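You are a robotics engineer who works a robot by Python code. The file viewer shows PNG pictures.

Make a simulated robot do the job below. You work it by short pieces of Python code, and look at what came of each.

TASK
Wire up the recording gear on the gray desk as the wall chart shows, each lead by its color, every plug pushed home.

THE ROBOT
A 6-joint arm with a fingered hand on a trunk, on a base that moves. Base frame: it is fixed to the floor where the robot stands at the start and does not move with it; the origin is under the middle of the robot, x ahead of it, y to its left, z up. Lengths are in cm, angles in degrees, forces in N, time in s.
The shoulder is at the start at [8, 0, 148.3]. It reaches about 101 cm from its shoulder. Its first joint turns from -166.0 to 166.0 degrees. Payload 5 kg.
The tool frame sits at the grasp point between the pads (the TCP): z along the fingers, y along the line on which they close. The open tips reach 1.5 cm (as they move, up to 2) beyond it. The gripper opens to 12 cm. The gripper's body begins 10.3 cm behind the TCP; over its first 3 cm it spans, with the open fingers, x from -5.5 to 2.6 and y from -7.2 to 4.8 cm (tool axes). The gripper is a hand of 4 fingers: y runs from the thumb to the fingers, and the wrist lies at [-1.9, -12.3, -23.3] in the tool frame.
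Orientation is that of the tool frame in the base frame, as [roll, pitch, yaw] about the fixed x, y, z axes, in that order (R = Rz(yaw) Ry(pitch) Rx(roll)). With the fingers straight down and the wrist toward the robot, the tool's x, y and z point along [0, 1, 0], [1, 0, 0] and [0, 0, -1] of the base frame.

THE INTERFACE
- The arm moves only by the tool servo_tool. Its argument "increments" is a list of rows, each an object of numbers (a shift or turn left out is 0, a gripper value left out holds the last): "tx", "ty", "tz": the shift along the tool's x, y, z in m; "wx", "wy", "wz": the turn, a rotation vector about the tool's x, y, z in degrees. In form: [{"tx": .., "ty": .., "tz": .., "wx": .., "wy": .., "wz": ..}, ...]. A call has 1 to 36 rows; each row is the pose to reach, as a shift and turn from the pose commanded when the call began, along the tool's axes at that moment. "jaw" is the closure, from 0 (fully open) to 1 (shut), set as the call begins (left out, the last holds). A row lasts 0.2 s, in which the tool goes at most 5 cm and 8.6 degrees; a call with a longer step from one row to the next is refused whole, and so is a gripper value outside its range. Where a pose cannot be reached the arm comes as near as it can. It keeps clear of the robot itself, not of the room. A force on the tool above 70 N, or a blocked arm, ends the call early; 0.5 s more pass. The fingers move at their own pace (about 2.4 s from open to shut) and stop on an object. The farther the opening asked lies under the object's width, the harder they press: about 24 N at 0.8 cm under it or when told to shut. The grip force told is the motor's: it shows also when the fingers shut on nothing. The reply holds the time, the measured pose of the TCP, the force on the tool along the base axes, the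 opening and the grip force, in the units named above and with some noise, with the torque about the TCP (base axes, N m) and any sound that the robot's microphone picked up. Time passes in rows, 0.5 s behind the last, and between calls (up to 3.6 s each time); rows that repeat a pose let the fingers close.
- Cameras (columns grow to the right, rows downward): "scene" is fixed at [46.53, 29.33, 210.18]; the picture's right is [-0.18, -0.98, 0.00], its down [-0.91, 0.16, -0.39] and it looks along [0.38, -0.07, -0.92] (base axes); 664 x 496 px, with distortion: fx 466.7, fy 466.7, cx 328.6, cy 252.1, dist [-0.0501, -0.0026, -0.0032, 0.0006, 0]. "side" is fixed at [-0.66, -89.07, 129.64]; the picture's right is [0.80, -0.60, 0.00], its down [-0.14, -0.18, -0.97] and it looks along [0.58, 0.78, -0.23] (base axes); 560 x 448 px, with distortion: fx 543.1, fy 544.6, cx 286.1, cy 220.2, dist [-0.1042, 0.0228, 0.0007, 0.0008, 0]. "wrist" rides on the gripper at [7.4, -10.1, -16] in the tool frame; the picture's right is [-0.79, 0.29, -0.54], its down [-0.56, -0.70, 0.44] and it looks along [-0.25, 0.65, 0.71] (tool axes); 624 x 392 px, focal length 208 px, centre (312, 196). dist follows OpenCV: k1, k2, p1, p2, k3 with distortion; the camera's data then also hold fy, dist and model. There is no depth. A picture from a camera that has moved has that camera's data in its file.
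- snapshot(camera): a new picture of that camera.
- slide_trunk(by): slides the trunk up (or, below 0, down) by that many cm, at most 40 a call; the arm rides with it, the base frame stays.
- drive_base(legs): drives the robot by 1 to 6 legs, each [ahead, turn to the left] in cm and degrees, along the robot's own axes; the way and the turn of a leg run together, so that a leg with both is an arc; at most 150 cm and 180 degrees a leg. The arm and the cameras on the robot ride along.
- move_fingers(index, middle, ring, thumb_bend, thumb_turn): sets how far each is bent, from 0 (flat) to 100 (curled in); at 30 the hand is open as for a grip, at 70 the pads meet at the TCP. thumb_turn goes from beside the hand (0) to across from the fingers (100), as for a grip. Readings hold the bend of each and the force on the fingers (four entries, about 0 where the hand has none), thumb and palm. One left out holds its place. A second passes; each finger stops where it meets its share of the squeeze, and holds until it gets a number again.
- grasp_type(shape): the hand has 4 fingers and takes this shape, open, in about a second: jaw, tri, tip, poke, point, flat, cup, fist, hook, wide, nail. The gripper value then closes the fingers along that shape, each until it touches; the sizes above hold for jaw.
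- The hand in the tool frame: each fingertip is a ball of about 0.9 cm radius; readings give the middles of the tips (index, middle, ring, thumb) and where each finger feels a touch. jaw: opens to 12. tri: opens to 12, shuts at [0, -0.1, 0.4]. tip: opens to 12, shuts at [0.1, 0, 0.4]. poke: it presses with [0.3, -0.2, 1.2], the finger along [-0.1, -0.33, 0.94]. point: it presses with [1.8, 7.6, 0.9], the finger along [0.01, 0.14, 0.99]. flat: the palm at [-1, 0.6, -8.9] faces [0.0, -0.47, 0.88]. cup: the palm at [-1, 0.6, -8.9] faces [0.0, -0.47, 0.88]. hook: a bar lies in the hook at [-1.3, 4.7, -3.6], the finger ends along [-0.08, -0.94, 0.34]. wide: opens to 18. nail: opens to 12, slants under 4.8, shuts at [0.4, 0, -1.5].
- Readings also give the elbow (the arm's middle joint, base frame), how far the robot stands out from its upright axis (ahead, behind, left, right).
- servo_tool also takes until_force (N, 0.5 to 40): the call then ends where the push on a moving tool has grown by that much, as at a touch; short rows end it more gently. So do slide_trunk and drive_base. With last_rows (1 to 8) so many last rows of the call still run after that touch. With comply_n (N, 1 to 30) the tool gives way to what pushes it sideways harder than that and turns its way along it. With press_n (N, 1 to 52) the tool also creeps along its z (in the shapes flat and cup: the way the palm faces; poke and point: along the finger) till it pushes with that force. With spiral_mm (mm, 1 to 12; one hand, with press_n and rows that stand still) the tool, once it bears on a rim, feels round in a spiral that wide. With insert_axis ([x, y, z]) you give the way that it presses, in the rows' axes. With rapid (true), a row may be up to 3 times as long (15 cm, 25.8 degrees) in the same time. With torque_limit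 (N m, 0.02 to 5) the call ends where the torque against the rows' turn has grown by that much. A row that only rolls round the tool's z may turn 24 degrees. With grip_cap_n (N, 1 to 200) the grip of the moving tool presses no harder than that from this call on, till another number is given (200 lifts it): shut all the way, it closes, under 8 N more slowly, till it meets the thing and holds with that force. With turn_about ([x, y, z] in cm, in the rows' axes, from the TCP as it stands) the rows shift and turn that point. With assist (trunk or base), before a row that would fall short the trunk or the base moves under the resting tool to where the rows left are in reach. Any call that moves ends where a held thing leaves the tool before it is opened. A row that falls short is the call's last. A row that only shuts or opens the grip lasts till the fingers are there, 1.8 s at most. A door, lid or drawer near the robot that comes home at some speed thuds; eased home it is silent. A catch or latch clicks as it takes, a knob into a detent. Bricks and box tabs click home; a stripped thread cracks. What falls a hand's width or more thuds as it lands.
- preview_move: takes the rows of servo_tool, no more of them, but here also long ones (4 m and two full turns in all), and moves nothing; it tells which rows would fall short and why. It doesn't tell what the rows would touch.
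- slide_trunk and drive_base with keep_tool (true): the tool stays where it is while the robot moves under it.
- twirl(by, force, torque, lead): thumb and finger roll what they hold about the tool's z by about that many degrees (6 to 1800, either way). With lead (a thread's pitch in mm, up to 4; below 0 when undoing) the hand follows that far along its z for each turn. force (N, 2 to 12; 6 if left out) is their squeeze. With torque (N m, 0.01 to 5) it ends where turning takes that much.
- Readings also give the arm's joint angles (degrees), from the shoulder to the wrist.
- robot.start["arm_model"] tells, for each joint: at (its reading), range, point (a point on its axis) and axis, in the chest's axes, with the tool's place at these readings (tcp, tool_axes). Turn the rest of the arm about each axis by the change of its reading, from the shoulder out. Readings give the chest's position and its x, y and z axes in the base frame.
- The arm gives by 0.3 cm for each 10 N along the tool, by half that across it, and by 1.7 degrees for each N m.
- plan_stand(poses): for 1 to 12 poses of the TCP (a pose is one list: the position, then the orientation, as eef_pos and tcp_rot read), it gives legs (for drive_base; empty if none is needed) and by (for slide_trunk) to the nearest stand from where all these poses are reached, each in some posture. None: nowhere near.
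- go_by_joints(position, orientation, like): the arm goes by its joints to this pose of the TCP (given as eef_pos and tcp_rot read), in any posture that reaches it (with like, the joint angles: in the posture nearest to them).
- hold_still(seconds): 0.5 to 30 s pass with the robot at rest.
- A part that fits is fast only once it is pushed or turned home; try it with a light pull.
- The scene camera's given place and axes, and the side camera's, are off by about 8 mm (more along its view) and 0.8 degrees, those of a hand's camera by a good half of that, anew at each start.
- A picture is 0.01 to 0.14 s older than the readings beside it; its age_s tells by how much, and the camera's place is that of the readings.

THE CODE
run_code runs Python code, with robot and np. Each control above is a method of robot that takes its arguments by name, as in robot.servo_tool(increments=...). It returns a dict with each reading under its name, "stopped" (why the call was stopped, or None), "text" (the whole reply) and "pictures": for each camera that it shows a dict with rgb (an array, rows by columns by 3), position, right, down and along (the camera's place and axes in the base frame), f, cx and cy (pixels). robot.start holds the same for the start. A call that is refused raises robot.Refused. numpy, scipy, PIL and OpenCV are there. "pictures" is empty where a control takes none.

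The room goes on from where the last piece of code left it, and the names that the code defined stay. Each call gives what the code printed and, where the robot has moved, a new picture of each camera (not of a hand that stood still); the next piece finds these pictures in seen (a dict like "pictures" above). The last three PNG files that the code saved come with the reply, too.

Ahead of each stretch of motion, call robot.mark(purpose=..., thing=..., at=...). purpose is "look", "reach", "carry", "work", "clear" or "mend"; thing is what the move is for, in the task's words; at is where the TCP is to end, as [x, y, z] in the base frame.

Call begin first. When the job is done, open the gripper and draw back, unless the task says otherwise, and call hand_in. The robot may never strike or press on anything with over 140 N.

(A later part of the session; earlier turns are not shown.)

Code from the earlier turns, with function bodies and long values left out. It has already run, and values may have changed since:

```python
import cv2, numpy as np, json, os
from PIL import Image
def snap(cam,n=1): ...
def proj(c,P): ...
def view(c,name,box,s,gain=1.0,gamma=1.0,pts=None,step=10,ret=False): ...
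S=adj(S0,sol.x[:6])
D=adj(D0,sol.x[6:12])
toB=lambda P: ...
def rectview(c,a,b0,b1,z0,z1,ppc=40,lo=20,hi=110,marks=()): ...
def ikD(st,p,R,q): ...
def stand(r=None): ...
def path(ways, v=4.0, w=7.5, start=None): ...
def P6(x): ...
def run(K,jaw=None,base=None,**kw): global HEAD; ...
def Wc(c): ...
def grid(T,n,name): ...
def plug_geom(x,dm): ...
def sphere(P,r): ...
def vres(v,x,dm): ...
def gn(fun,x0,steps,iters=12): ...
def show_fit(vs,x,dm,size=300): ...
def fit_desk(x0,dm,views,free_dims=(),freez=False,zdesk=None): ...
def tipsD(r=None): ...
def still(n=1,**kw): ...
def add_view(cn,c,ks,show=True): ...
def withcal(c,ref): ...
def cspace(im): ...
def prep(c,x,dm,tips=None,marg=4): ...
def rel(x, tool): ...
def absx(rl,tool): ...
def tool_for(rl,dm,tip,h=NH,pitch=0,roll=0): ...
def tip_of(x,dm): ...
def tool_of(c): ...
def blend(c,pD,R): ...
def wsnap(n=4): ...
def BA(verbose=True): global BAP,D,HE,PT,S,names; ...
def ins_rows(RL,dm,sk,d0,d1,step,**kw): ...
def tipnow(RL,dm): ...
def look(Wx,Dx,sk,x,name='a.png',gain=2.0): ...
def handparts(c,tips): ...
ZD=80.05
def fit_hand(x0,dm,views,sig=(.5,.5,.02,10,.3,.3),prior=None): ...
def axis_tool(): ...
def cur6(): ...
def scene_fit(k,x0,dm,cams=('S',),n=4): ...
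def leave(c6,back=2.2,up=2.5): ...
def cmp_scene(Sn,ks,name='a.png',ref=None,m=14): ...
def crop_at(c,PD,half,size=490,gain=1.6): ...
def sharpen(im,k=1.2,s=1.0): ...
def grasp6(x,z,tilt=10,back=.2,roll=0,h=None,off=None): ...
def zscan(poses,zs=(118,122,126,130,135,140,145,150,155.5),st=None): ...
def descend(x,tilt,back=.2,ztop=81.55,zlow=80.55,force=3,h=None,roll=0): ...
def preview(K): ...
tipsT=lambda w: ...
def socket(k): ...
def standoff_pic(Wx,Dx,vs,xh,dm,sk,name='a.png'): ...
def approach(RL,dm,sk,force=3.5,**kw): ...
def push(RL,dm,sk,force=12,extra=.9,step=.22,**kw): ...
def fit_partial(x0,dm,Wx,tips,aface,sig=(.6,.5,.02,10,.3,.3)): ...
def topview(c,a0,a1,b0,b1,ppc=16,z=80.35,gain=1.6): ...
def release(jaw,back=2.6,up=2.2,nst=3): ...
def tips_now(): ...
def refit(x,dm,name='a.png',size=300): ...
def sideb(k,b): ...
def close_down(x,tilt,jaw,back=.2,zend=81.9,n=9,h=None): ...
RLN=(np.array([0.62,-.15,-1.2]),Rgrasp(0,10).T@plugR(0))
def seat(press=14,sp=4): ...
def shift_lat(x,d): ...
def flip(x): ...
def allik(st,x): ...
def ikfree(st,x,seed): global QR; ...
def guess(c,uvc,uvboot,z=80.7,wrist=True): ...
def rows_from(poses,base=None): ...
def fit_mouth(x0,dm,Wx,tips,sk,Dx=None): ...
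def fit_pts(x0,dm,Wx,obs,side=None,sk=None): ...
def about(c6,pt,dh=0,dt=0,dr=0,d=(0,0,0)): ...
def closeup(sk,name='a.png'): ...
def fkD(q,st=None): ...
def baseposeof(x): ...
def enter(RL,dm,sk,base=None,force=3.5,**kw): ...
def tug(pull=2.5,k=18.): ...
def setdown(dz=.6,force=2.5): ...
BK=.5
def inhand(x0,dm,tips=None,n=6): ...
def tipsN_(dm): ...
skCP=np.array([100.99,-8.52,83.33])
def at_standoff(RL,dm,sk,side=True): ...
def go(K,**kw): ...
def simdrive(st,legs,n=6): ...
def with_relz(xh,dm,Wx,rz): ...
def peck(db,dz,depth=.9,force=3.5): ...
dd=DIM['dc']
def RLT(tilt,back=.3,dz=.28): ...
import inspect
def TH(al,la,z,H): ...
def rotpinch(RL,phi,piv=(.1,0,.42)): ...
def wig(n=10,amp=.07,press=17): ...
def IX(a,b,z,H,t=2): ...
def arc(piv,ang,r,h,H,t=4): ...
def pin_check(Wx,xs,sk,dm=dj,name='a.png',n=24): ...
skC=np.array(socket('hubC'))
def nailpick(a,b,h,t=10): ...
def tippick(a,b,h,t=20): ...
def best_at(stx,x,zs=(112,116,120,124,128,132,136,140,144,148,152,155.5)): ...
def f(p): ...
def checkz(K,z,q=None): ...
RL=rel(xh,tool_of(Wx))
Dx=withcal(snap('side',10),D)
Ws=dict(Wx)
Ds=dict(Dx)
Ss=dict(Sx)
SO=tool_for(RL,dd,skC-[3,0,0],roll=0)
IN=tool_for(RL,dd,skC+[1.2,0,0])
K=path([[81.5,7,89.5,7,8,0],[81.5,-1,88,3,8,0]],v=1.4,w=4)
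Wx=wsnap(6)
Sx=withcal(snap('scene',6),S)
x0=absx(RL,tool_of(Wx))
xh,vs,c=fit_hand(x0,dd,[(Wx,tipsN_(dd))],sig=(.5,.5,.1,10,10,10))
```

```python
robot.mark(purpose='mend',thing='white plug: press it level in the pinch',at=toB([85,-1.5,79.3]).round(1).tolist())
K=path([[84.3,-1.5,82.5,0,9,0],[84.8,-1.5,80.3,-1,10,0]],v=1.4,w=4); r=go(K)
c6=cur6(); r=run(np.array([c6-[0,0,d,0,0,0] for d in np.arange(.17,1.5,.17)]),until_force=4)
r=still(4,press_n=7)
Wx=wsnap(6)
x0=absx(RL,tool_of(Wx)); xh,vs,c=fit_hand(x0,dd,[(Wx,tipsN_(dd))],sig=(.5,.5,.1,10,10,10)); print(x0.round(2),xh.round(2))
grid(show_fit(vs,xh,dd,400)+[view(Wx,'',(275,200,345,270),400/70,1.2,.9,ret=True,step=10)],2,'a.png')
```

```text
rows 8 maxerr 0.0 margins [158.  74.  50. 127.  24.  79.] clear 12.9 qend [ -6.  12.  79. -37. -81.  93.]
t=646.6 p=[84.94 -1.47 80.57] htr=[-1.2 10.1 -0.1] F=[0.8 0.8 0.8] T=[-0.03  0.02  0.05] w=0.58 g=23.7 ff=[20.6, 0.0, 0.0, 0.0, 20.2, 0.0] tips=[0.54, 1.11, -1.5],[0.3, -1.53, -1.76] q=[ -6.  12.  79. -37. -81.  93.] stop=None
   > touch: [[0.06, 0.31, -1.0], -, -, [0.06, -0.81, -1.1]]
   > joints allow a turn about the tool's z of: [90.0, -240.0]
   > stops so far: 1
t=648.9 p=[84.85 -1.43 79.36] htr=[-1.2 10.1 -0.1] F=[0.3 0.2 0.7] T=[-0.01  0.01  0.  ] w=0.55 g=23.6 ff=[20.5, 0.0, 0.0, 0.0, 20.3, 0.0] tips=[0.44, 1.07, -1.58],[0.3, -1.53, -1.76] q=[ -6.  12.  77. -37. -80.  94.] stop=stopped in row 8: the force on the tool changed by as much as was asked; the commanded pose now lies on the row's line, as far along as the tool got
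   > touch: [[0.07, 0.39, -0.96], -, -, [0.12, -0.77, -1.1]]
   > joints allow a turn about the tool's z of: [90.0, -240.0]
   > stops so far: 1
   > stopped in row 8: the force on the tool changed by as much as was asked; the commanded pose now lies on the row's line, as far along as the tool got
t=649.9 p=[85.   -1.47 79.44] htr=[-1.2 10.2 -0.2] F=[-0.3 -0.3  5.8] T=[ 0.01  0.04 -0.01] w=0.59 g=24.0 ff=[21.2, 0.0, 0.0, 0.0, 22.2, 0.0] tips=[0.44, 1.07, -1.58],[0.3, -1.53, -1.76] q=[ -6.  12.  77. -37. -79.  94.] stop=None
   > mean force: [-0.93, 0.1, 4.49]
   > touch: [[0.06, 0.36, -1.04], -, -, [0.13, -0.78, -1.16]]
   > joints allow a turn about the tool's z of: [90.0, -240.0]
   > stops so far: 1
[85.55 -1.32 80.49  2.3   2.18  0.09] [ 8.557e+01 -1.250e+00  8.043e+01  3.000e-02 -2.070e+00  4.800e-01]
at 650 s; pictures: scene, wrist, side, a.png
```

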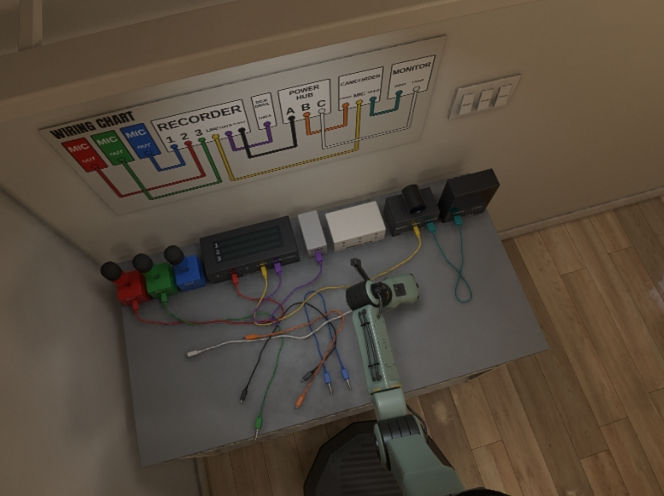

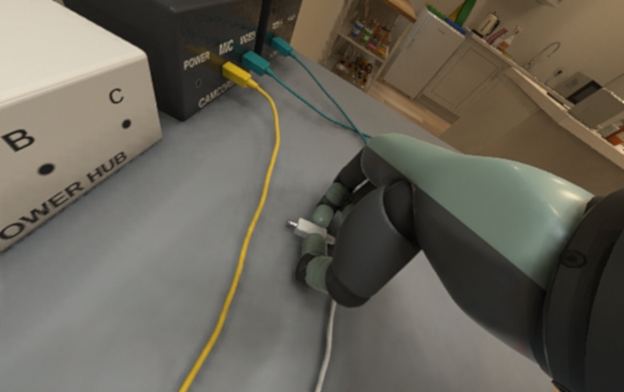

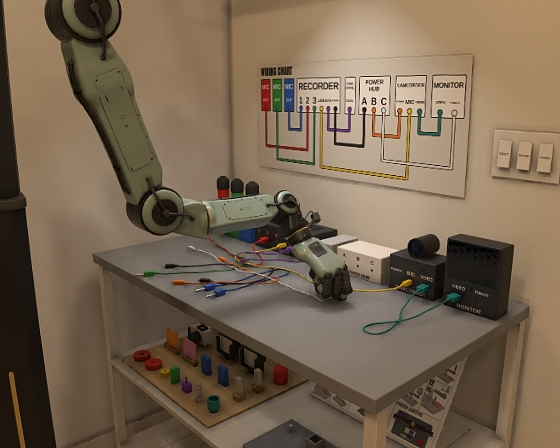

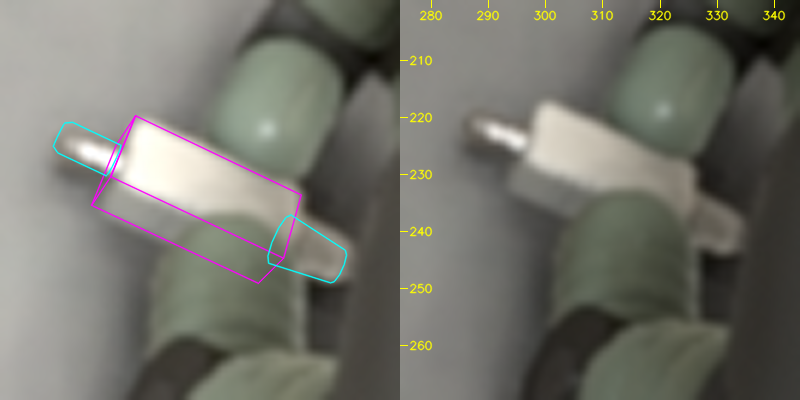

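```python
x0=xh.copy(); x0[2]=80.525; x0[4:6]=0
xh,Wx,vs=inhand(x0,dd); RL=rel(xh,tool_of(Wx)); print(xh.round(2),RL[0].round(2))
SO=tool_for(RL,dd,skC-[2.5,0,0])
robot.mark(purpose='carry',thing='white plug to hub C',at=toB(SO[:3]).round(1).tolist())
c6=cur6(); K=path([c6+[.3,0,1.6,0,0,0],[90,-1.2,82.6,SO[3],SO[4],0],SO],v=1.5,w=4); r=go(K)
xh,Wx=at_standoff(RL,dd,skC)
```

```text
[85.6  -1.19 80.52  1.2   0.    0.  ] [ 0.88 -0.33 -1.03]
rows 10 maxerr 0.0 margins [156.  78.  53. 126.  32.  73.] clear 9.1 qend [ -8.  30.  55. -38. -77.  99.]
t=652.4 p=[95.25 -0.85 81.81] htr=[-1.6 10.2  0.6] F=[ 0.2  0.3 -0.1] T=[ 0.04 -0.    0.02] w=0.56 g=24.0 ff=[19.9, 0.1, 0.0, 0.0, 20.1, 0.0] tips=[0.44, 1.07, -1.58],[0.3, -1.53, -1.76] q=[ -7.  29.  55. -38. -77.  98.] stop=None
   > touch: [[-0.01, 0.35, -1.0], -, -, [0.13, -0.76, -1.2]]
   > joints allow a turn about the tool's z of: [30.0, -160.0]
   > stops so far: 1
plug [ 9.587e+01 -4.300e-01  8.305e+01 -1.047e+01 -3.000e-02  5.700e-01] tip-sk [-2.79 -0.23 -0.29] rel [ 0.91 -0.53 -1.02]
free pitch [ 95.87  -0.42  83.04 -10.97  -0.54   0.59] tip-sk [-2.79 -0.25 -0.31] 502 496
at 652 s; pictures: scene, wrist, side, a.png
```

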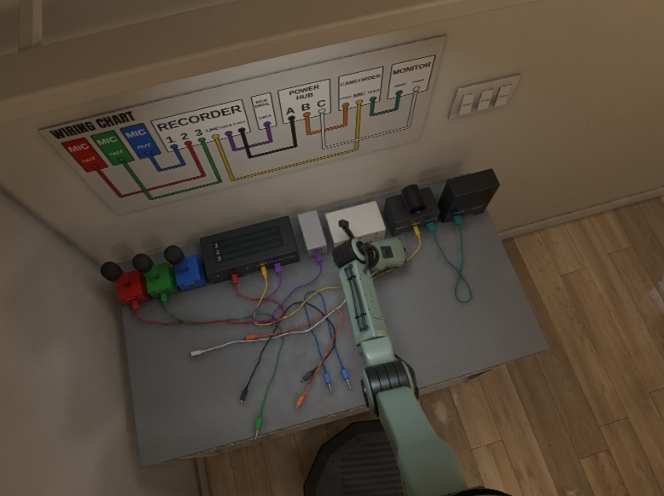

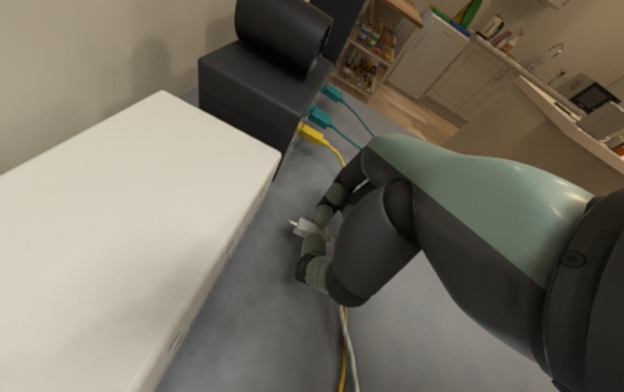

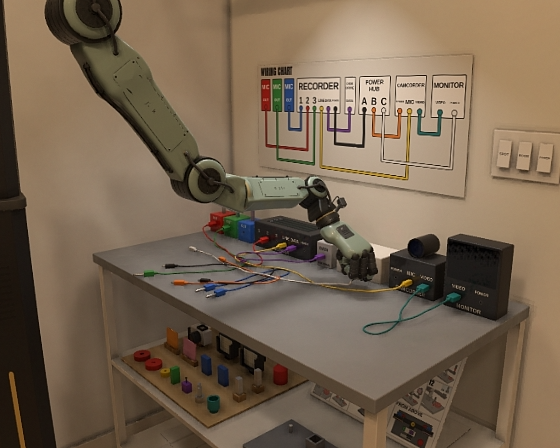

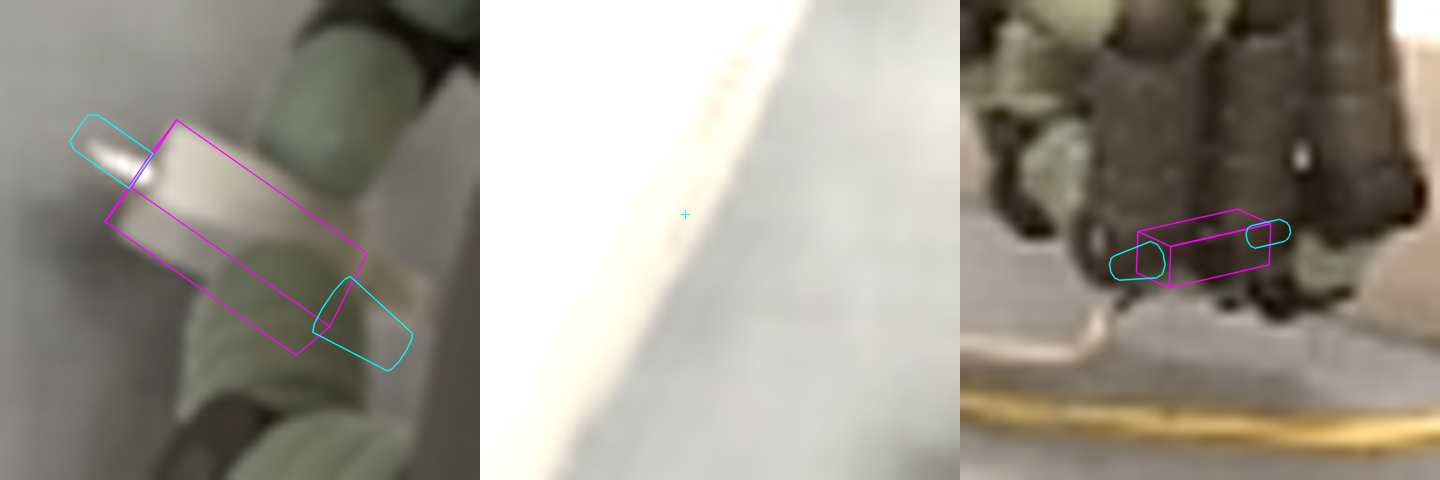

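```python
W0=vs[0]['c'] if False else None
Wn=wsnap(12); x0=absx(RL,tool_of(Wn)); print(x0.round(2),(tip_of(x0,dd)-skC).round(2))
v0=prep(Wn,x0,dd,tipsN_(dd))
i0=show_fit([v0],x0,dd,450)[0]
i1=view(Wn,'',(275,200,345,270),450/70,1.5,1.0,ret=True,step=10)
uw=proj(Wc(Wn),toB(skC))[0]; print(uw)
im=Wn['rgb'].astype(np.float32); Wq=dict(Wn); Wq['rgb']=np.clip((im-110)*2.6,0,255)
i2=view(Wq,'',(int(uw[0])-22,int(uw[1])-22,int(uw[0])+23,int(uw[1])+23),10,1,1,ret=True,step=5,pts=[uw])
Image.fromarray(np.hstack([i0,i1[:450,:450],i2[:450]])).save('a.png')
```

```text
[ 9.584e+01 -6.200e-01  8.304e+01  6.300e-01 -3.000e-02  5.700e-01] [-2.79  0.01 -0.29]
[258.082702   203.96184612]
at 652 s; pictures: a.png
```

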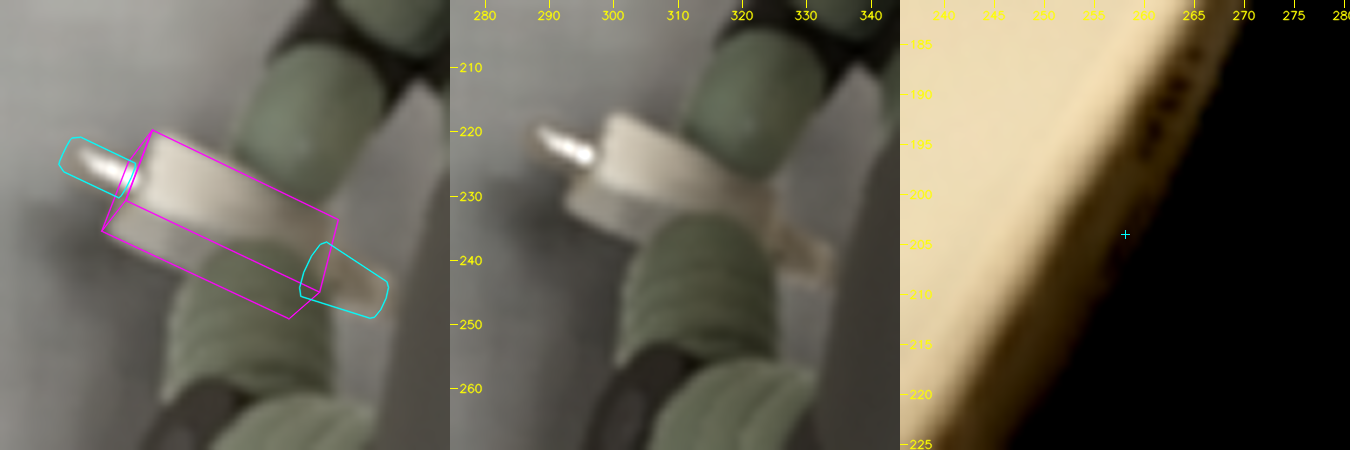

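```python
Wd_=vs[0]['c']; print(Wd_.keys())
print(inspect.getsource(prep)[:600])
ia=rectview(Wd_,skC[0],7,-4,80,88,ppc=60,lo=20,hi=170,marks=[(skC[1],83.33),(socket('hubB')[1],83.33)])
Wq=dict(Wn); Wq['rgb']=np.clip((Wn['rgb'].astype(np.float32)-70)*3.2,0,255)
i2=view(Wq,'',(int(uw[0])-22,int(uw[1])-22,int(uw[0])+26,int(uw[1])+26),10,1,1,ret=True,step=5,pts=[uw])
Image.fromarray(np.hstack([ia[:480],i2[:480]])).save('a.png')
T=[]
for ph in (0,6,12):
    x1=absx(rotpinch(RL,-ph,piv=(.1,0,-1.05)),tool_of(Wn)); print(x1.round(2)); T+=show_fit([v0],x1,dd,420)
grid(T,3,'b.png')
```

```text
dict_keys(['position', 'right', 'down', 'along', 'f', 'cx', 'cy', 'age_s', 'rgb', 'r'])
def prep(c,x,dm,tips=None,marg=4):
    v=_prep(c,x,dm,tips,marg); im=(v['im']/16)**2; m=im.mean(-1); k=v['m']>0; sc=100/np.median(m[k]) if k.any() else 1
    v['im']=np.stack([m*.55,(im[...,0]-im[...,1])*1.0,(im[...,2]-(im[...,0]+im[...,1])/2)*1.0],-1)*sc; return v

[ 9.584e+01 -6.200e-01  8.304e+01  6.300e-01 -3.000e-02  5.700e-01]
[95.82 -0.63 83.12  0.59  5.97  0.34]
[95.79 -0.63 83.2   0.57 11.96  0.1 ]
at 652 s; pictures: a.png, b.png
```

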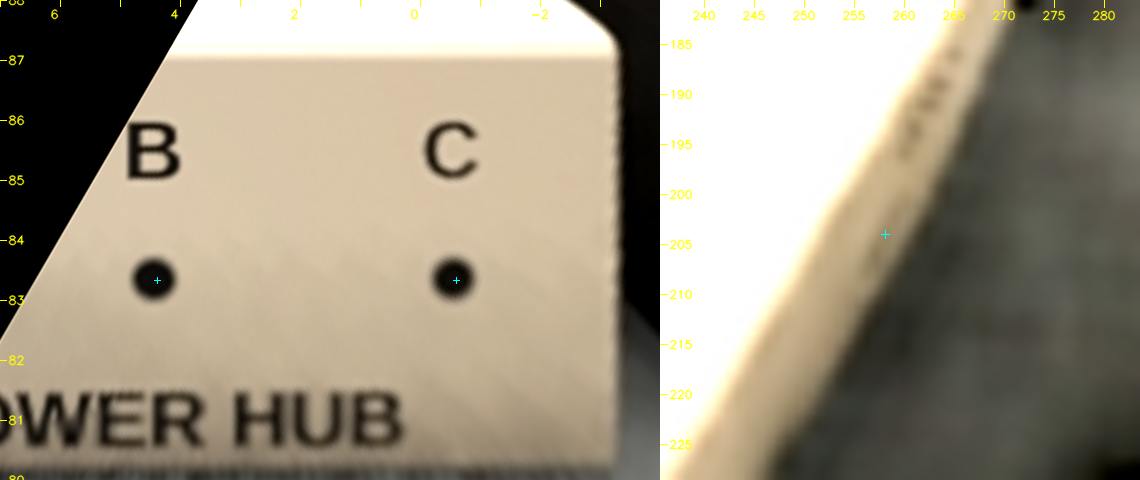

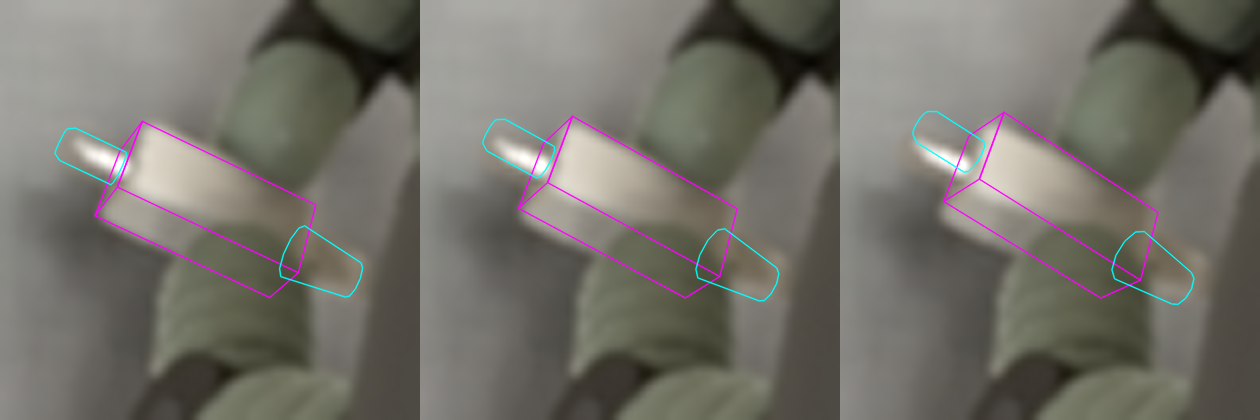

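```python
x1=x0.copy(); x1[4]=4; x1[3]+=1.5; RL=rel(x1,tool_of(Wn)); skC2=np.array([100.92,-.56,83.43])
robot.mark(purpose='work',thing='white plug into hub C',at=toB(tool_for(RL,dd,skC2+[.9,0,0])[:3]).round(1).tolist())
r=enter(RL,dd,skC2,tool_of(Wn),roll=0)
Wx=wsnap(6); view(Wx,'a.png',(260,190,350,270),8,1.3,1,step=10)
```

```text
rows 15 maxerr 0.0 margins [156.  80.  28. 125.  38.  67.] clear 8.2 qend [ -8.  44.  30. -39. -73. 105.]
t=655.4 p=[98.29 -0.86 82.05] htr=[-3.7  6.4 -0.7] F=[-0.8  0.6  1.7] T=[ 0.01 -0.03 -0.02] w=0.56 g=24.3 ff=[20.4, 0.0, 0.0, 0.0, 20.9, 0.0] tips=[0.44, 1.07, -1.58],[0.3, -1.53, -1.76] q=[ -8.  42.  34. -39. -74. 104.] stop=stopped in row 12: the force on the tool changed by as much as was asked; the commanded pose now lies on the row's line, as far along as the tool got
   > touch: [[0.07, 0.45, -1.0], -, -, [0.09, -0.76, -1.15]]
   > joints allow a turn about the tool's z of: [0.0, -150.0]
   > stops so far: 1
   > stopped in row 12: the force on the tool changed by as much as was asked; the commanded pose now lies on the row's line, as far along as the tool got
tip-sk [ 0.45 -0.01 -0.26]
at 655 s; pictures: scene, wrist, side, a.png
```

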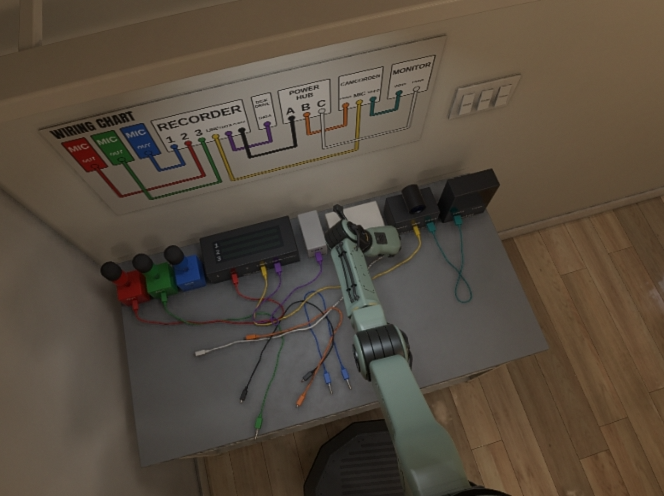

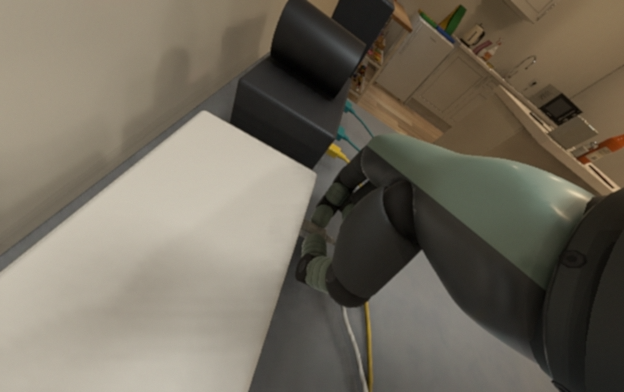

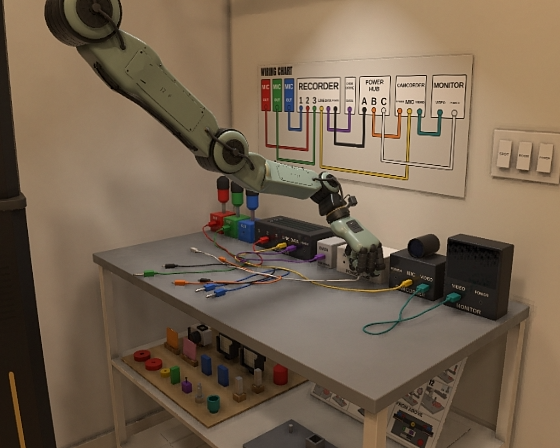

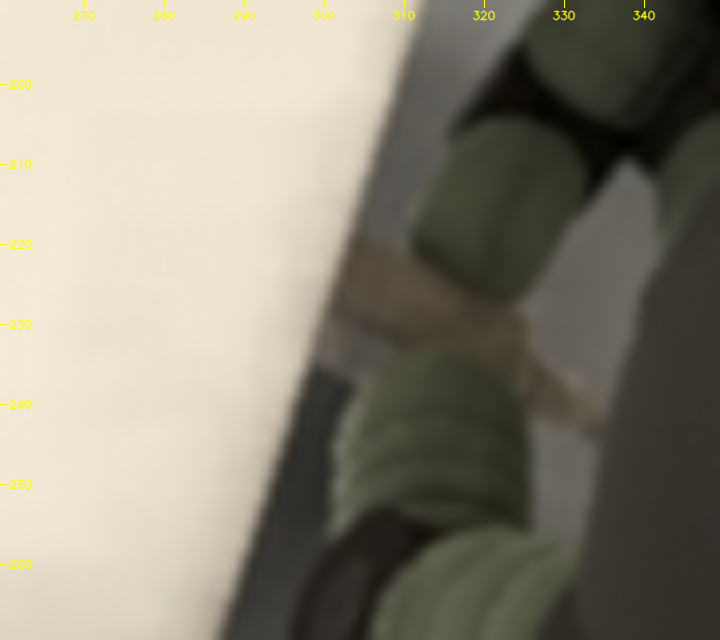

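```python
c6=cur6(); K=np.array([c6+[0,.02,.13,0,0,0]]*7)
r=run(K,press_n=17,insert_axis=axis_tool()); print((tipnow(RL,dd)-skC2).round(2))
Wx=wsnap(6); view(Wx,'a.png',(260,190,350,270),8,1.8,.9,step=10)
```

```text
t=657.2 p=[99.14 -0.9  82.27] htr=[-3.9  6.1 -0.6] F=[-13.4   1.2   1.5] T=[-0.02 -0.2   0.02] w=0.53 g=23.8 ff=[19.7, 0.1, 0.0, 0.0, 21.1, 0.0] tips=[0.48, 0.97, -1.53],[-0.04, -1.52, -1.73] q=[ -8.  48.  22. -41. -70. 108.] stop=None
   > mean force: [-10.35, -0.62, 1.36]
   > touch: [[0.24, 0.48, -1.28], -, -, [0.09, -0.8, -1.34]]
   > joints allow a turn about the tool's z of: [0.0, -140.0]
   > heard: snap
   > stops so far: 1
[ 1.31 -0.06 -0.05]
at 657 s; pictures: scene, wrist, side, a.png
```

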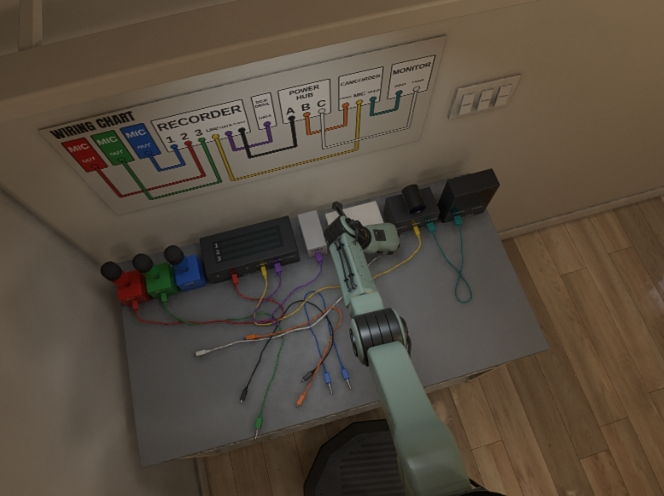

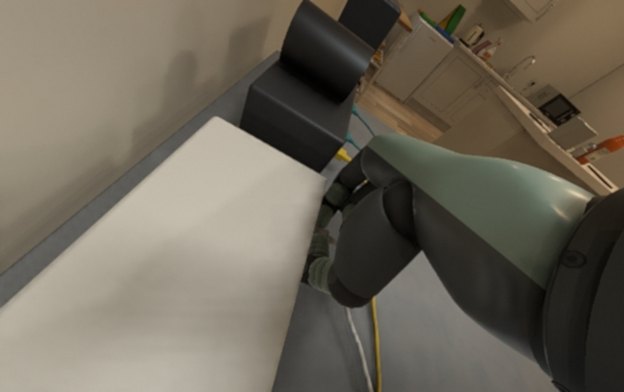

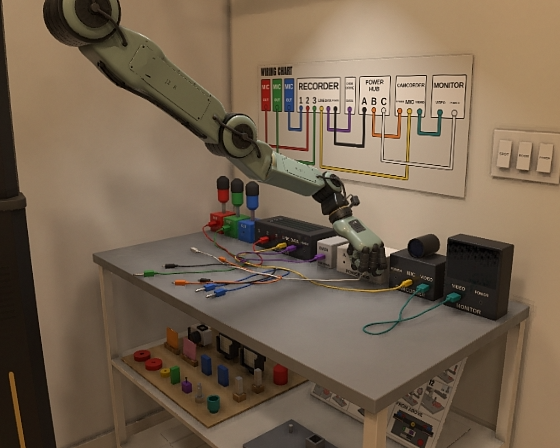

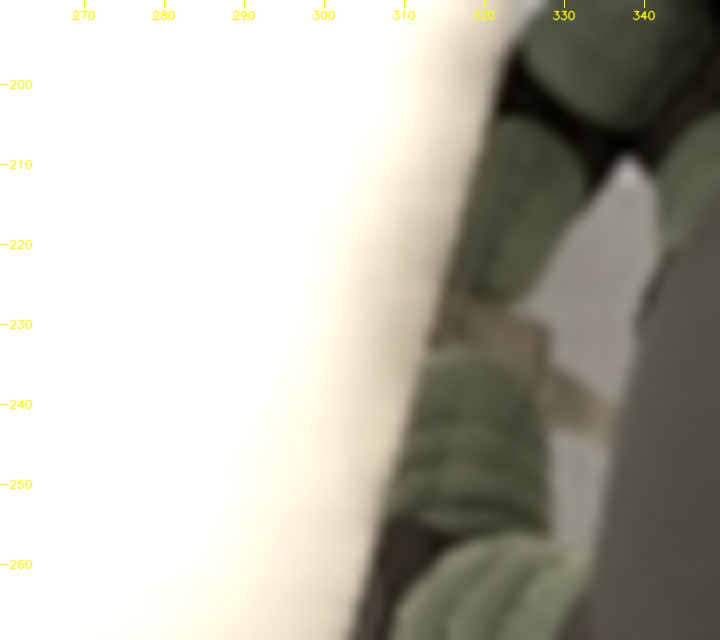

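```python
r=tug(3.0,17.); print((tipnow(RL,dd)-skC2).round(2))
Sx=withcal(snap('scene',8),S); Image.fromarray(topview(Sx,53,103,-5,73,ppc=16)).save('b.png')
```

```text
t=658.1 p=[98.97 -0.71 82.29] htr=[-3.5  6.2 -0.5] F=[ 4.   1.5 -0.1] T=[-0.05  0.05 -0.02] w=0.53 g=24.0 ff=[20.8, 0.0, 0.0, 0.1, 21.5, 0.0] tips=[0.48, 0.97, -1.53],[0.32, -1.52, -1.66] q=[ -8.  44.  30. -40. -73. 105.] stop=None
   > touch: [[0.31, 0.46, -1.33], -, -, [0.23, -0.83, -1.39]]
   > joints allow a turn about the tool's z of: [0.0, -140.0]
   > stops so far: 1
[ 1.13  0.15 -0.03]
at 658 s; pictures: scene, wrist, side, b.png
```

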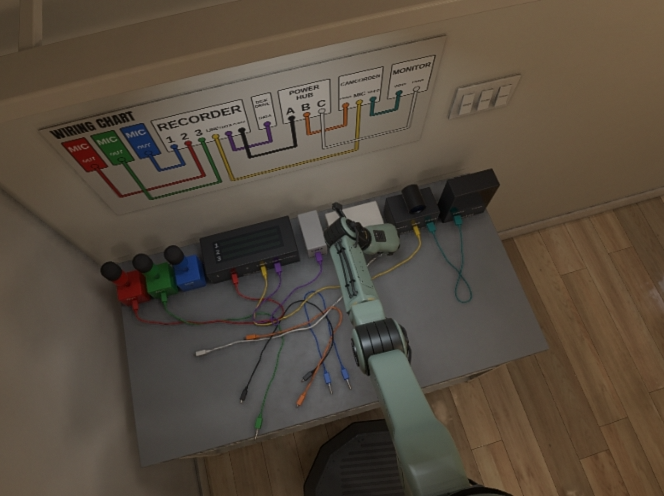

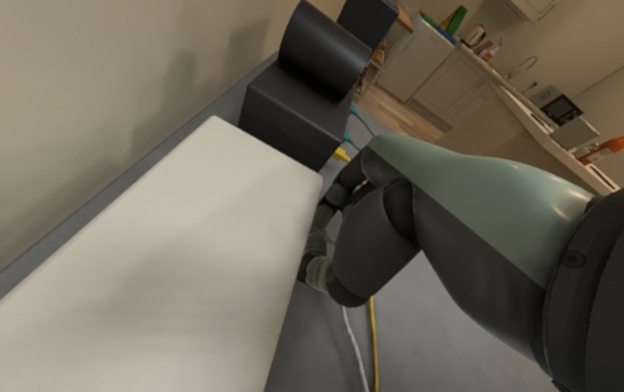

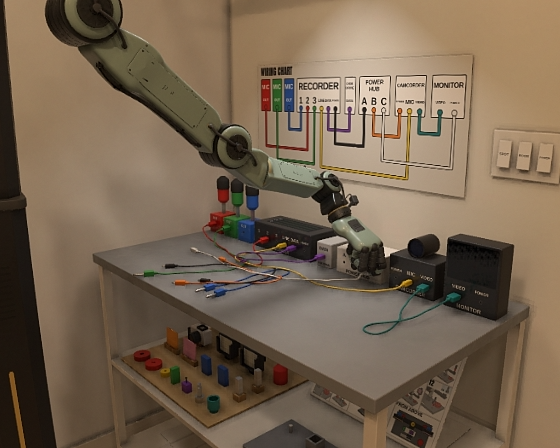

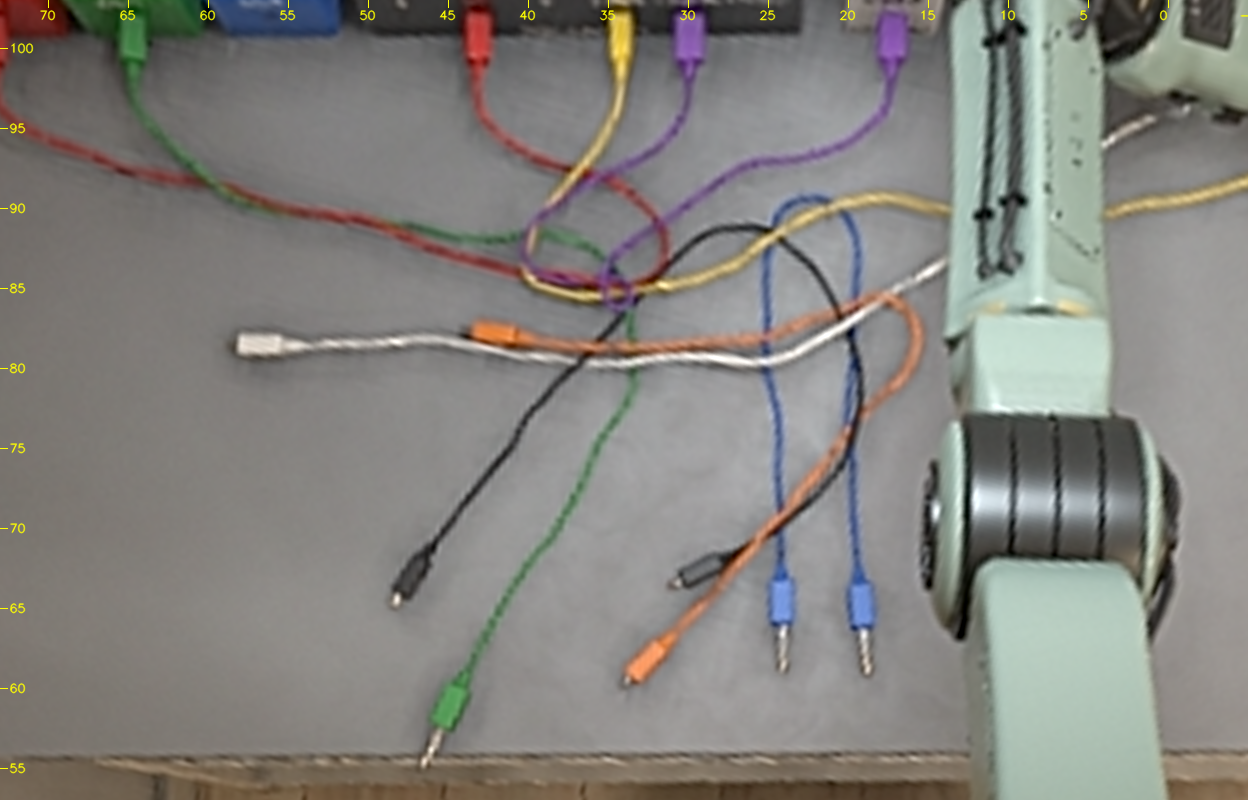

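```python
xo2,_,vs=fit_desk(np.array([61.6,32.7,80.525,137,0,0]),dd,[(Sx,None)],zdesk=ZD); print(xo2.round(2))
xk1,_,vs=fit_desk(np.array([67.3,29.3,80.525,118,0,0]),dd,[(Sx,None)],zdesk=ZD); print(xk1.round(2))
skB=np.array([socket('hubB')[0],4.42,83.35]); skA=np.array([socket('hubA')[0],9.42,83.35])
zscan([('o2',nailpick(*xo2[[0,1,3]])),('o2 hov',nailpick(*xo2[[0,1,3]])+[0,0,5,0,0,0]),('bk1',nailpick(*xk1[[0,1,3]])),('bk1 hov',nailpick(*xk1[[0,1,3]])+[0,0,5,0,0,0]),('hubB SO',tool_for(RLN,dd,skB-[3,0,0],roll=-12)),('hubB',tool_for(RLN,dd,skB+[1.4,0,0],roll=-12)),('hubA',tool_for(RLN,dd,skA+[1.4,0,0],roll=-12)),('camP',tool_for(RLN,dd,skCP+[1.4,0,0],roll=-12)),('mid',[72,20,90,70,10,0]),('mid2',[82,12,90,20,10,-5])],zs=(132,135,138,141,145,150))
```

```text
[ 61.77  32.49  80.52 135.2    0.     0.  ]
[ 67.39  29.07  80.52 113.99   0.     0.  ]
o2 132:8/12 135:12/12 138:17/12 141:22/12 145:29/12 150:38/12
o2 hov 132:1/17 135:5/17 138:9/17 141:14/17 145:20/17 150:29/17
bk1 132:9/12 135:13/12 138:18/12 141:23/12 145:30/12 150:39/12
bk1 hov 132:2/17 135:6/17 138:10/17 141:15/17 145:21/17 150:30/17
hubB SO 132:20/7 135:23/7 138:26/7 141:30/7 145:35/7 150:15/7
hubB 132:24/6 135:27/6 138:31/6 141:30/6 145:10/6 150:--
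hubA 132:21/6 135:24/6 138:28/6 141:26/6 145:-- 150:--
camP 132:33/6 135:36/6 138:38/6 141:29/6 145:8/6 150:--
mid 132:-5/19 135:-2/21 138:2/23 141:6/23 145:11/23 150:19/23
mid2 132:7/11 135:11/14 138:15/16 141:19/19 145:24/22 150:30/22
at 658 s; pictures: none, as the robot has not moved
```

```python
def show(K,z,step=3):
    e,mg,cl,qs=checkz(K,z); print('   J2min',qs[:,1].min().round(),'J4',qs[:,3].min().round(),qs[:,3].max().round(),'J6',qs[:,5].min().round())
c6=cur6(); c0=c6+[.12,.05,0,0,0,0]
Hv=grasp6(xo2,82.6,10,back=1.0)
Kr=np.vstack([[c0,c0],path([c0+[-1.5,0,1.2,0,0,0],[92,1,86,3,8,0],[80,18,86,60,10,0],[66,29.5,84,125,10,0],Hv],v=3.2,w=8,start=c0)])
SO=tool_for(RLN,dd,skB-[2.5,0,0],roll=-12); G=grasp6(xo2,80.6,10,back=BK)
Kc=path([G+[.3,-.2,2,0,0,0],[68,27,85.5,118,10,0],[77,19,89,75,10,0],[86,10,88,25,10,-6],[92,5,83.5,2,10,-11],SO],v=3,w=7.5,start=G)
for z in (142,145,148): print(z); show(Kr,z); show(Kc,z)
```

```text
142
rows 23 maxerr 0.0 margins [144.  49.  26. 126.  25.  72.] clear 8.1 qend [-20. -17. 117.  29. -74. -34.]
   J2min -17.0 J4 42.0 121.0 J6 -90.0
rows 23 maxerr 0.0 margins [143.  48.  23. 114.  26.  68.] clear 6.6 qend [-17.  30.  55. -50. -83. 104.]
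   J2min -18.0 J4 55.0 124.0 J6 -89.0
145
rows 23 maxerr 0.0 margins [144.  49.  28. 124.  29.  67.] clear 8.1 qend [-20. -17. 112.  29. -69. -36.]
   J2min -17.0 J4 30.0 116.0 J6 -86.0
rows 23 maxerr 0.0 margins [143.  48.  27. 113.  30.  63.] clear 6.6 qend [-17.  32.  47. -51. -79. 109.]
   J2min -18.0 J4 47.0 120.0 J6 -85.0
148
rows 23 maxerr 6.19 margins [144.  49.   5. 121.  33.  57.] clear 8.7 qend [-20. -17. 106.  30. -65. -39.]
   J2min -17.0 J4 7.0 111.0 J6 -82.0
rows 23 maxerr 0.0 margins [143.  49.  32. 112.  33.  56.] clear 6.6 qend [-17.  35.  35. -52. -74. 116.]
   J2min -17.0 J4 35.0 115.0 J6 -82.0
at 658 s; pictures: none, as the robot has not moved
```

```python
preview(Kr); preview(np.vstack([Kr[::2],G,Kc[::2]]))
for t in (10,14,18):
    g=grasp6(xo2,80.6,t,back=BK); q,e=ikD(stand(),*P6(g),[-20,-17,0,112,29,-69,-36]); print(t,q.round())
```

```text
preview: would fall short: row 22, 23 (row 22: the arm would meet the robot's body; short by 3.1 cm and 6.0 degrees; the last pose is in reach with the trunk moved by -10.0 cm; with assist the robot looks for a place from which the rows are in reach)
fingertips at the last pose, as now bent (base frame): [[59.7, 38.6, 82.5], [60.8, 36.0, 87.6], [62.5, 34.3, 88.0], [58.3, 36.5, 82.7]]
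preview: would fall short: row 12, 13, 14, 15 (row 12: the arm would meet the robot's body; short by 4.3 cm and 9.0 degrees; another posture of the arm reaches the last pose; with assist the robot looks for a place from which the rows are in reach)
fingertips at the last pose, as now bent (base frame): [[95.0, 12.3, 83.8], [92.3, 14.3, 88.5], [90.0, 14.4, 88.8], [94.5, 14.7, 83.5]]
10 [-21. -18.   0. 108.  30. -66. -37.]
14 [-19. -16.   0. 106.  34. -68. -39.]
18 [-16. -15.   0. 104.  37. -71. -40.]
at 658 s; pictures: scene, wrist, side
```

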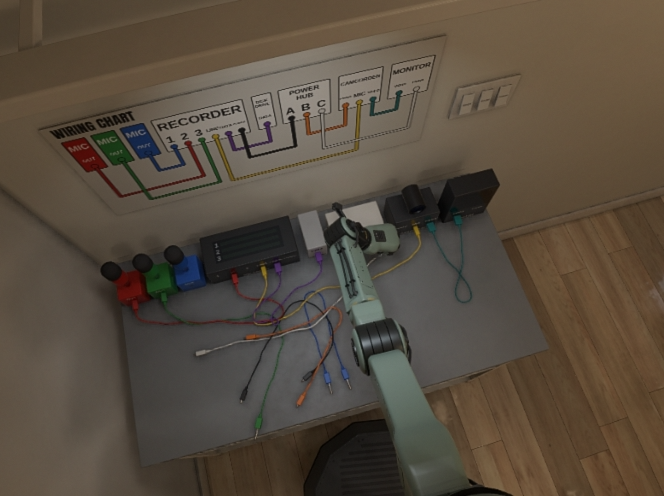

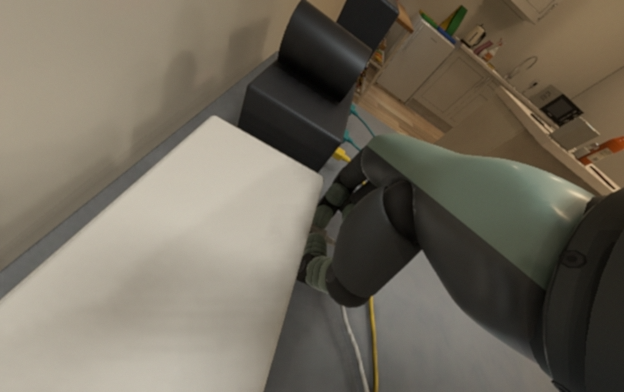

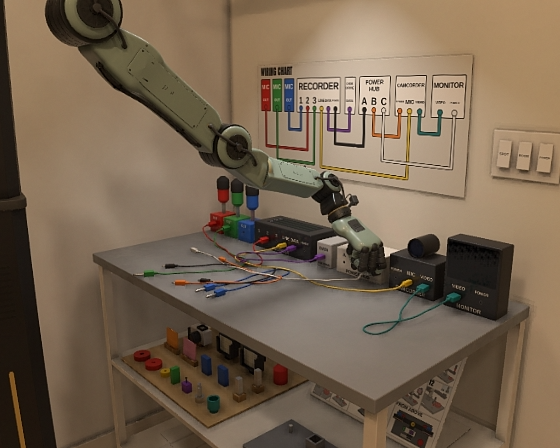

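```python
st=stand()
def qat(x,z,st=st,seed=(-20,-17,0,112,29,-69,-36)):
    q,e=ikD((st[0],st[1],st[2],z),*P6(x),list(seed)); return q,e
for nm,x,hs in (('o2',xo2,(135,147)),('bk1',xk1,(114,126))):
  for H in hs:
    for t in (10,18):
        print(nm,H,t,' | '.join(f"{z}: J2 {q[1]:.0f} J4 {q[3]:.0f} J6 {q[5]:.0f}" for z in (124,130,136,142,150,155.5) for q,e in [qat(grasp6(x,80.6,t,back=BK,h=H),z)]))
for nm,x in (('b1',tippick(65.4,19.2,181)),('b2',tippick(65.5,24.1,180)),('g2',tippick(59,45,158)),('bk2',nailpick(67,47.3,148)),('o1',nailpick(82,42,88)),('w2',nailpick(81.5,57,90))):
    print(nm,' | '.join(f"{z}: J2 {q[1]:.0f} J4 {q[3]:.0f} J6 {q[5]:.0f}" for z in (130,136,142,150,155.5) for q,e in [qat(x,z)]))
```

```text
o2 135 10 124: J2 -10 J4 139 J6 -100 | 130: J2 -15 J4 132 J6 -89 | 136: J2 -17 J4 123 J6 -79 | 142: J2 -18 J4 114 J6 -70 | 150: J2 -17 J4 99 J6 -59 | 155.5: J2 -14 J4 87 J6 -51
o2 135 18 124: J2 -9 J4 136 J6 -102 | 130: J2 -13 J4 128 J6 -92 | 136: J2 -15 J4 120 J6 -84 | 142: J2 -16 J4 110 J6 -75 | 150: J2 -14 J4 95 J6 -65 | 155.5: J2 -11 J4 83 J6 -58
o2 147 10 124: J2 -7 J4 136 J6 -105 | 130: J2 -11 J4 129 J6 -96 | 136: J2 -13 J4 120 J6 -87 | 142: J2 -14 J4 111 J6 -78 | 150: J2 -13 J4 96 J6 -67 | 155.5: J2 -10 J4 84 J6 -60
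o2 147 18 124: J2 -4 J4 132 J6 -108 | 130: J2 -8 J4 124 J6 -100 | 136: J2 -10 J4 116 J6 -92 | 142: J2 -11 J4 106 J6 -84 | 150: J2 -9 J4 91 J6 -73 | 155.5: J2 -7 J4 79 J6 -66
bk1 114 10 124: J2 -9 J4 138 J6 -94 | 130: J2 -14 J4 131 J6 -83 | 136: J2 -16 J4 122 J6 -73 | 142: J2 -17 J4 113 J6 -63 | 150: J2 -15 J4 98 J6 -50 | 155.5: J2 -13 J4 86 J6 -42
bk1 114 18 124: J2 -9 J4 136 J6 -95 | 130: J2 -13 J4 128 J6 -84 | 136: J2 -15 J4 120 J6 -75 | 142: J2 -15 J4 110 J6 -66 | 150: J2 -14 J4 95 J6 -55 | 155.5: J2 -11 J4 83 J6 -47
bk1 126 10 124: J2 -6 J4 135 J6 -99 | 130: J2 -10 J4 128 J6 -89 | 136: J2 -13 J4 120 J6 -79 | 142: J2 -13 J4 110 J6 -70 | 150: J2 -12 J4 96 J6 -58 | 155.5: J2 -10 J4 84 J6 -50
bk1 126 18 124: J2 -4 J4 132 J6 -101 | 130: J2 -8 J4 124 J6 -91 | 136: J2 -11 J4 116 J6 -83 | 142: J2 -11 J4 106 J6 -74 | 150: J2 -10 J4 91 J6 -64 | 155.5: J2 -7 J4 79 J6 -56
b1 130: J2 12 J4 106 J6 -115 | 136: J2 9 J4 99 J6 -115 | 142: J2 8 J4 90 J6 -115 | 150: J2 9 J4 74 J6 -107 | 155.5: J2 12 J4 61 J6 -98
b2 130: J2 11 J4 107 J6 -115 | 136: J2 8 J4 100 J6 -115 | 142: J2 7 J4 91 J6 -114 | 150: J2 8 J4 76 J6 -103 | 155.5: J2 11 J4 62 J6 -94
g2 130: J2 -1 J4 121 J6 -98 | 136: J2 -4 J4 113 J6 -90 | 142: J2 -5 J4 104 J6 -82 | 150: J2 -4 J4 90 J6 -71 | 155.5: J2 -2 J4 78 J6 -64
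bk2 130: J2 3 J4 114 J6 -87 | 136: J2 1 J4 106 J6 -78 | 142: J2 0 J4 97 J6 -68 | 150: J2 2 J4 82 J6 -56 | 155.5: J2 4 J4 69 J6 -48
o1 130: J2 9 J4 107 J6 -79 | 136: J2 7 J4 99 J6 -70 | 142: J2 6 J4 90 J6 -60 | 150: J2 8 J4 74 J6 -47 | 155.5: J2 11 J4 60 J6 -36
w2 130: J2 21 J4 90 J6 -78 | 136: J2 19 J4 82 J6 -69 | 142: J2 19 J4 72 J6 -59 | 150: J2 23 J4 52 J6 -45 | 155.5: J2 31 J4 28 J6 -31
at 658 s; pictures: none, as the robot has not moved
```

```python
Hv=grasp6(xo2,82.6,14,back=1.0,h=145); G=grasp6(xo2,80.6,14,back=BK,h=145)
Kr=np.vstack([[c0,c0],path([c0+[-1.5,0,1.2,0,0,0],[92,2,86,8,9,0],[81,20,86,80,12,0],[69,29.5,84,133,14,0],Hv],v=3.2,w=8,start=c0)])
SO=tool_for(RLN,dd,skB-[2.5,0,0],roll=-12); SO[4]=14
Kc=path([G+[.3,-.2,2,0,0,0],[69,28,85,138,14,0],[78,22,89,95,14,0],[86,12,88,32,14,-6],[92,5.5,83.5,4,14,-11],SO],v=3,w=7.5,start=G)
show(Kr,145); show(Kc,145); show(Kc,142)
preview(Kr); preview(np.vstack([Kr[::2],G,Kc[::2]]))
```

```text
rows 24 maxerr 0.0 margins [147.  53.  28. 124.  31.  67.] clear 8.1 qend [-17. -13. 107.  36. -79. -46.]
   J2min -13.0 J4 30.0 109.0 J6 -84.0
rows 25 maxerr 0.0 margins [145.  53.  33. 112.  30.  61.] clear 7.1 qend [-17.  28.  51. -52. -77. 111.]
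   J2min -13.0 J4 51.0 114.0 J6 -85.0
rows 25 maxerr 0.0 margins [145.  53.  29. 113.  26.  66.] clear 7.1 qend [-17.  27.  59. -51. -81. 106.]
   J2min -13.0 J4 59.0 118.0 J6 -89.0
preview: every row is in reach
fingertips at the last pose, as now bent (base frame): [[59.7, 38.8, 82.5], [61.5, 36.2, 87.4], [63.4, 34.9, 87.6], [58.6, 36.5, 82.7]]
preview: every row is in reach
fingertips at the last pose, as now bent (base frame): [[94.9, 12.3, 83.8], [91.8, 14.3, 88.3], [89.5, 14.3, 88.5], [94.4, 14.7, 83.5]]
at 658 s; pictures: scene, wrist, side
```

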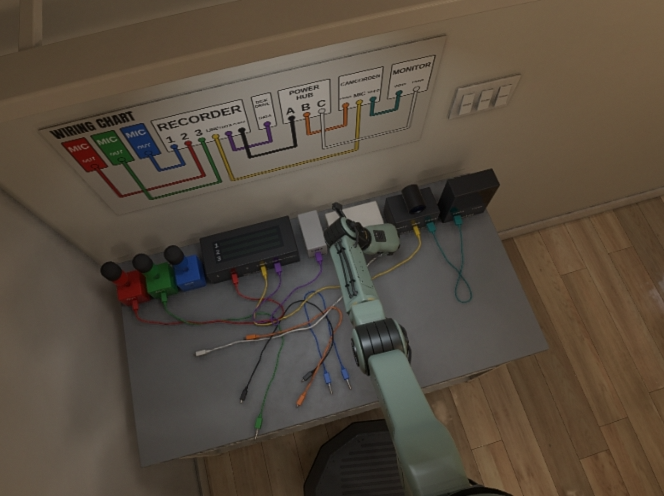

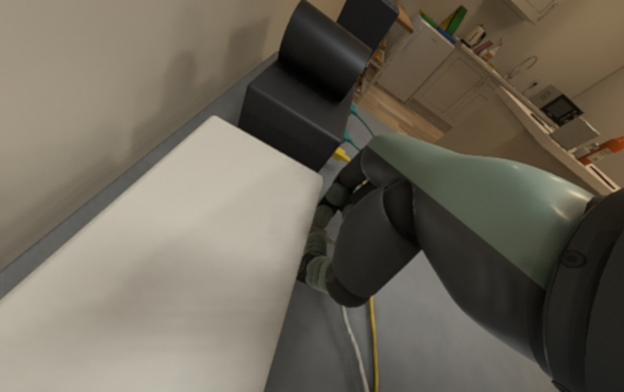

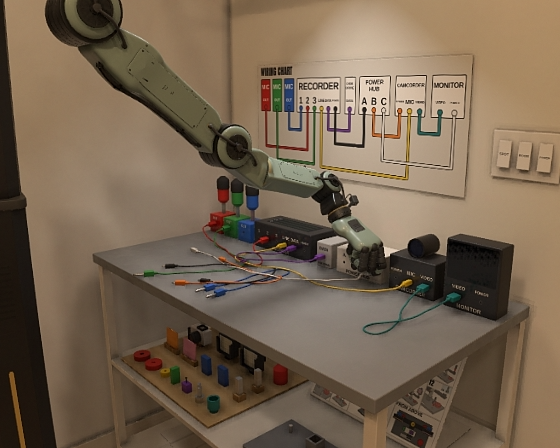

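```python
robot.mark(purpose='clear',thing='white plug',at=toB([92,2,86]).round(1).tolist())
r=go(Kr[:8],jaw=.79)
robot.mark(purpose='reach',thing='orange plug',at=toB(G[:3]).round(1).tolist())
r=run(Kr[8:],base=P6(Kr[7]))
xo2,Wx=refit(xo2,dd,'a.png'); view(Wx,'b.png',(220,170,400,320),5,1.5,.85,step=20)
```

```text
rows 8 maxerr 0.0 margins [153.  74.  27. 124.  31.  67.] clear 8.1 qend [-11.   8.  94. -28. -76.  66.]
t=660.4 p=[87.67  7.38 85.97] htr=[28.9 10.2 -0.3] F=[-0.3 -0.2 -0.5] T=[ 0.03 -0.02  0.  ] w=2.61 g=0.1 ff=[0.1, 0.0, 0.1, 0.1, 0.1, 0.0] tips=[0.42, 2.21, -1.52],[0.31, -2.31, -1.66] q=[-12.   8.  94. -29. -76.  66.] stop=None
   > joints allow a turn about the tool's z of: [120.0, -220.0]
   > stops so far: 1
t=664.2 p=[62.56 32.09 80.83] htr=[ 1.446e+02  1.390e+01 -1.000e-01] F=[-1.2  1.1  0.6] T=[ 0.05 -0.   -0.02] w=2.61 g=0.1 ff=[0.1, 0.0, 0.0, 0.0, 0.1, 0.0] tips=[0.42, 2.21, -1.52],[0.31, -2.31, -1.66] q=[-17. -13. 107.  36. -78. -46.] stop=None
   > joints allow a turn about the tool's z of: [10.0, -70.0]
   > stops so far: 1
refit [ 61.77  32.65  80.52 134.53   0.     0.  ] moved [-0.    0.16 -0.67]
at 664 s; pictures: scene, wrist, side, a.png, b.png
```

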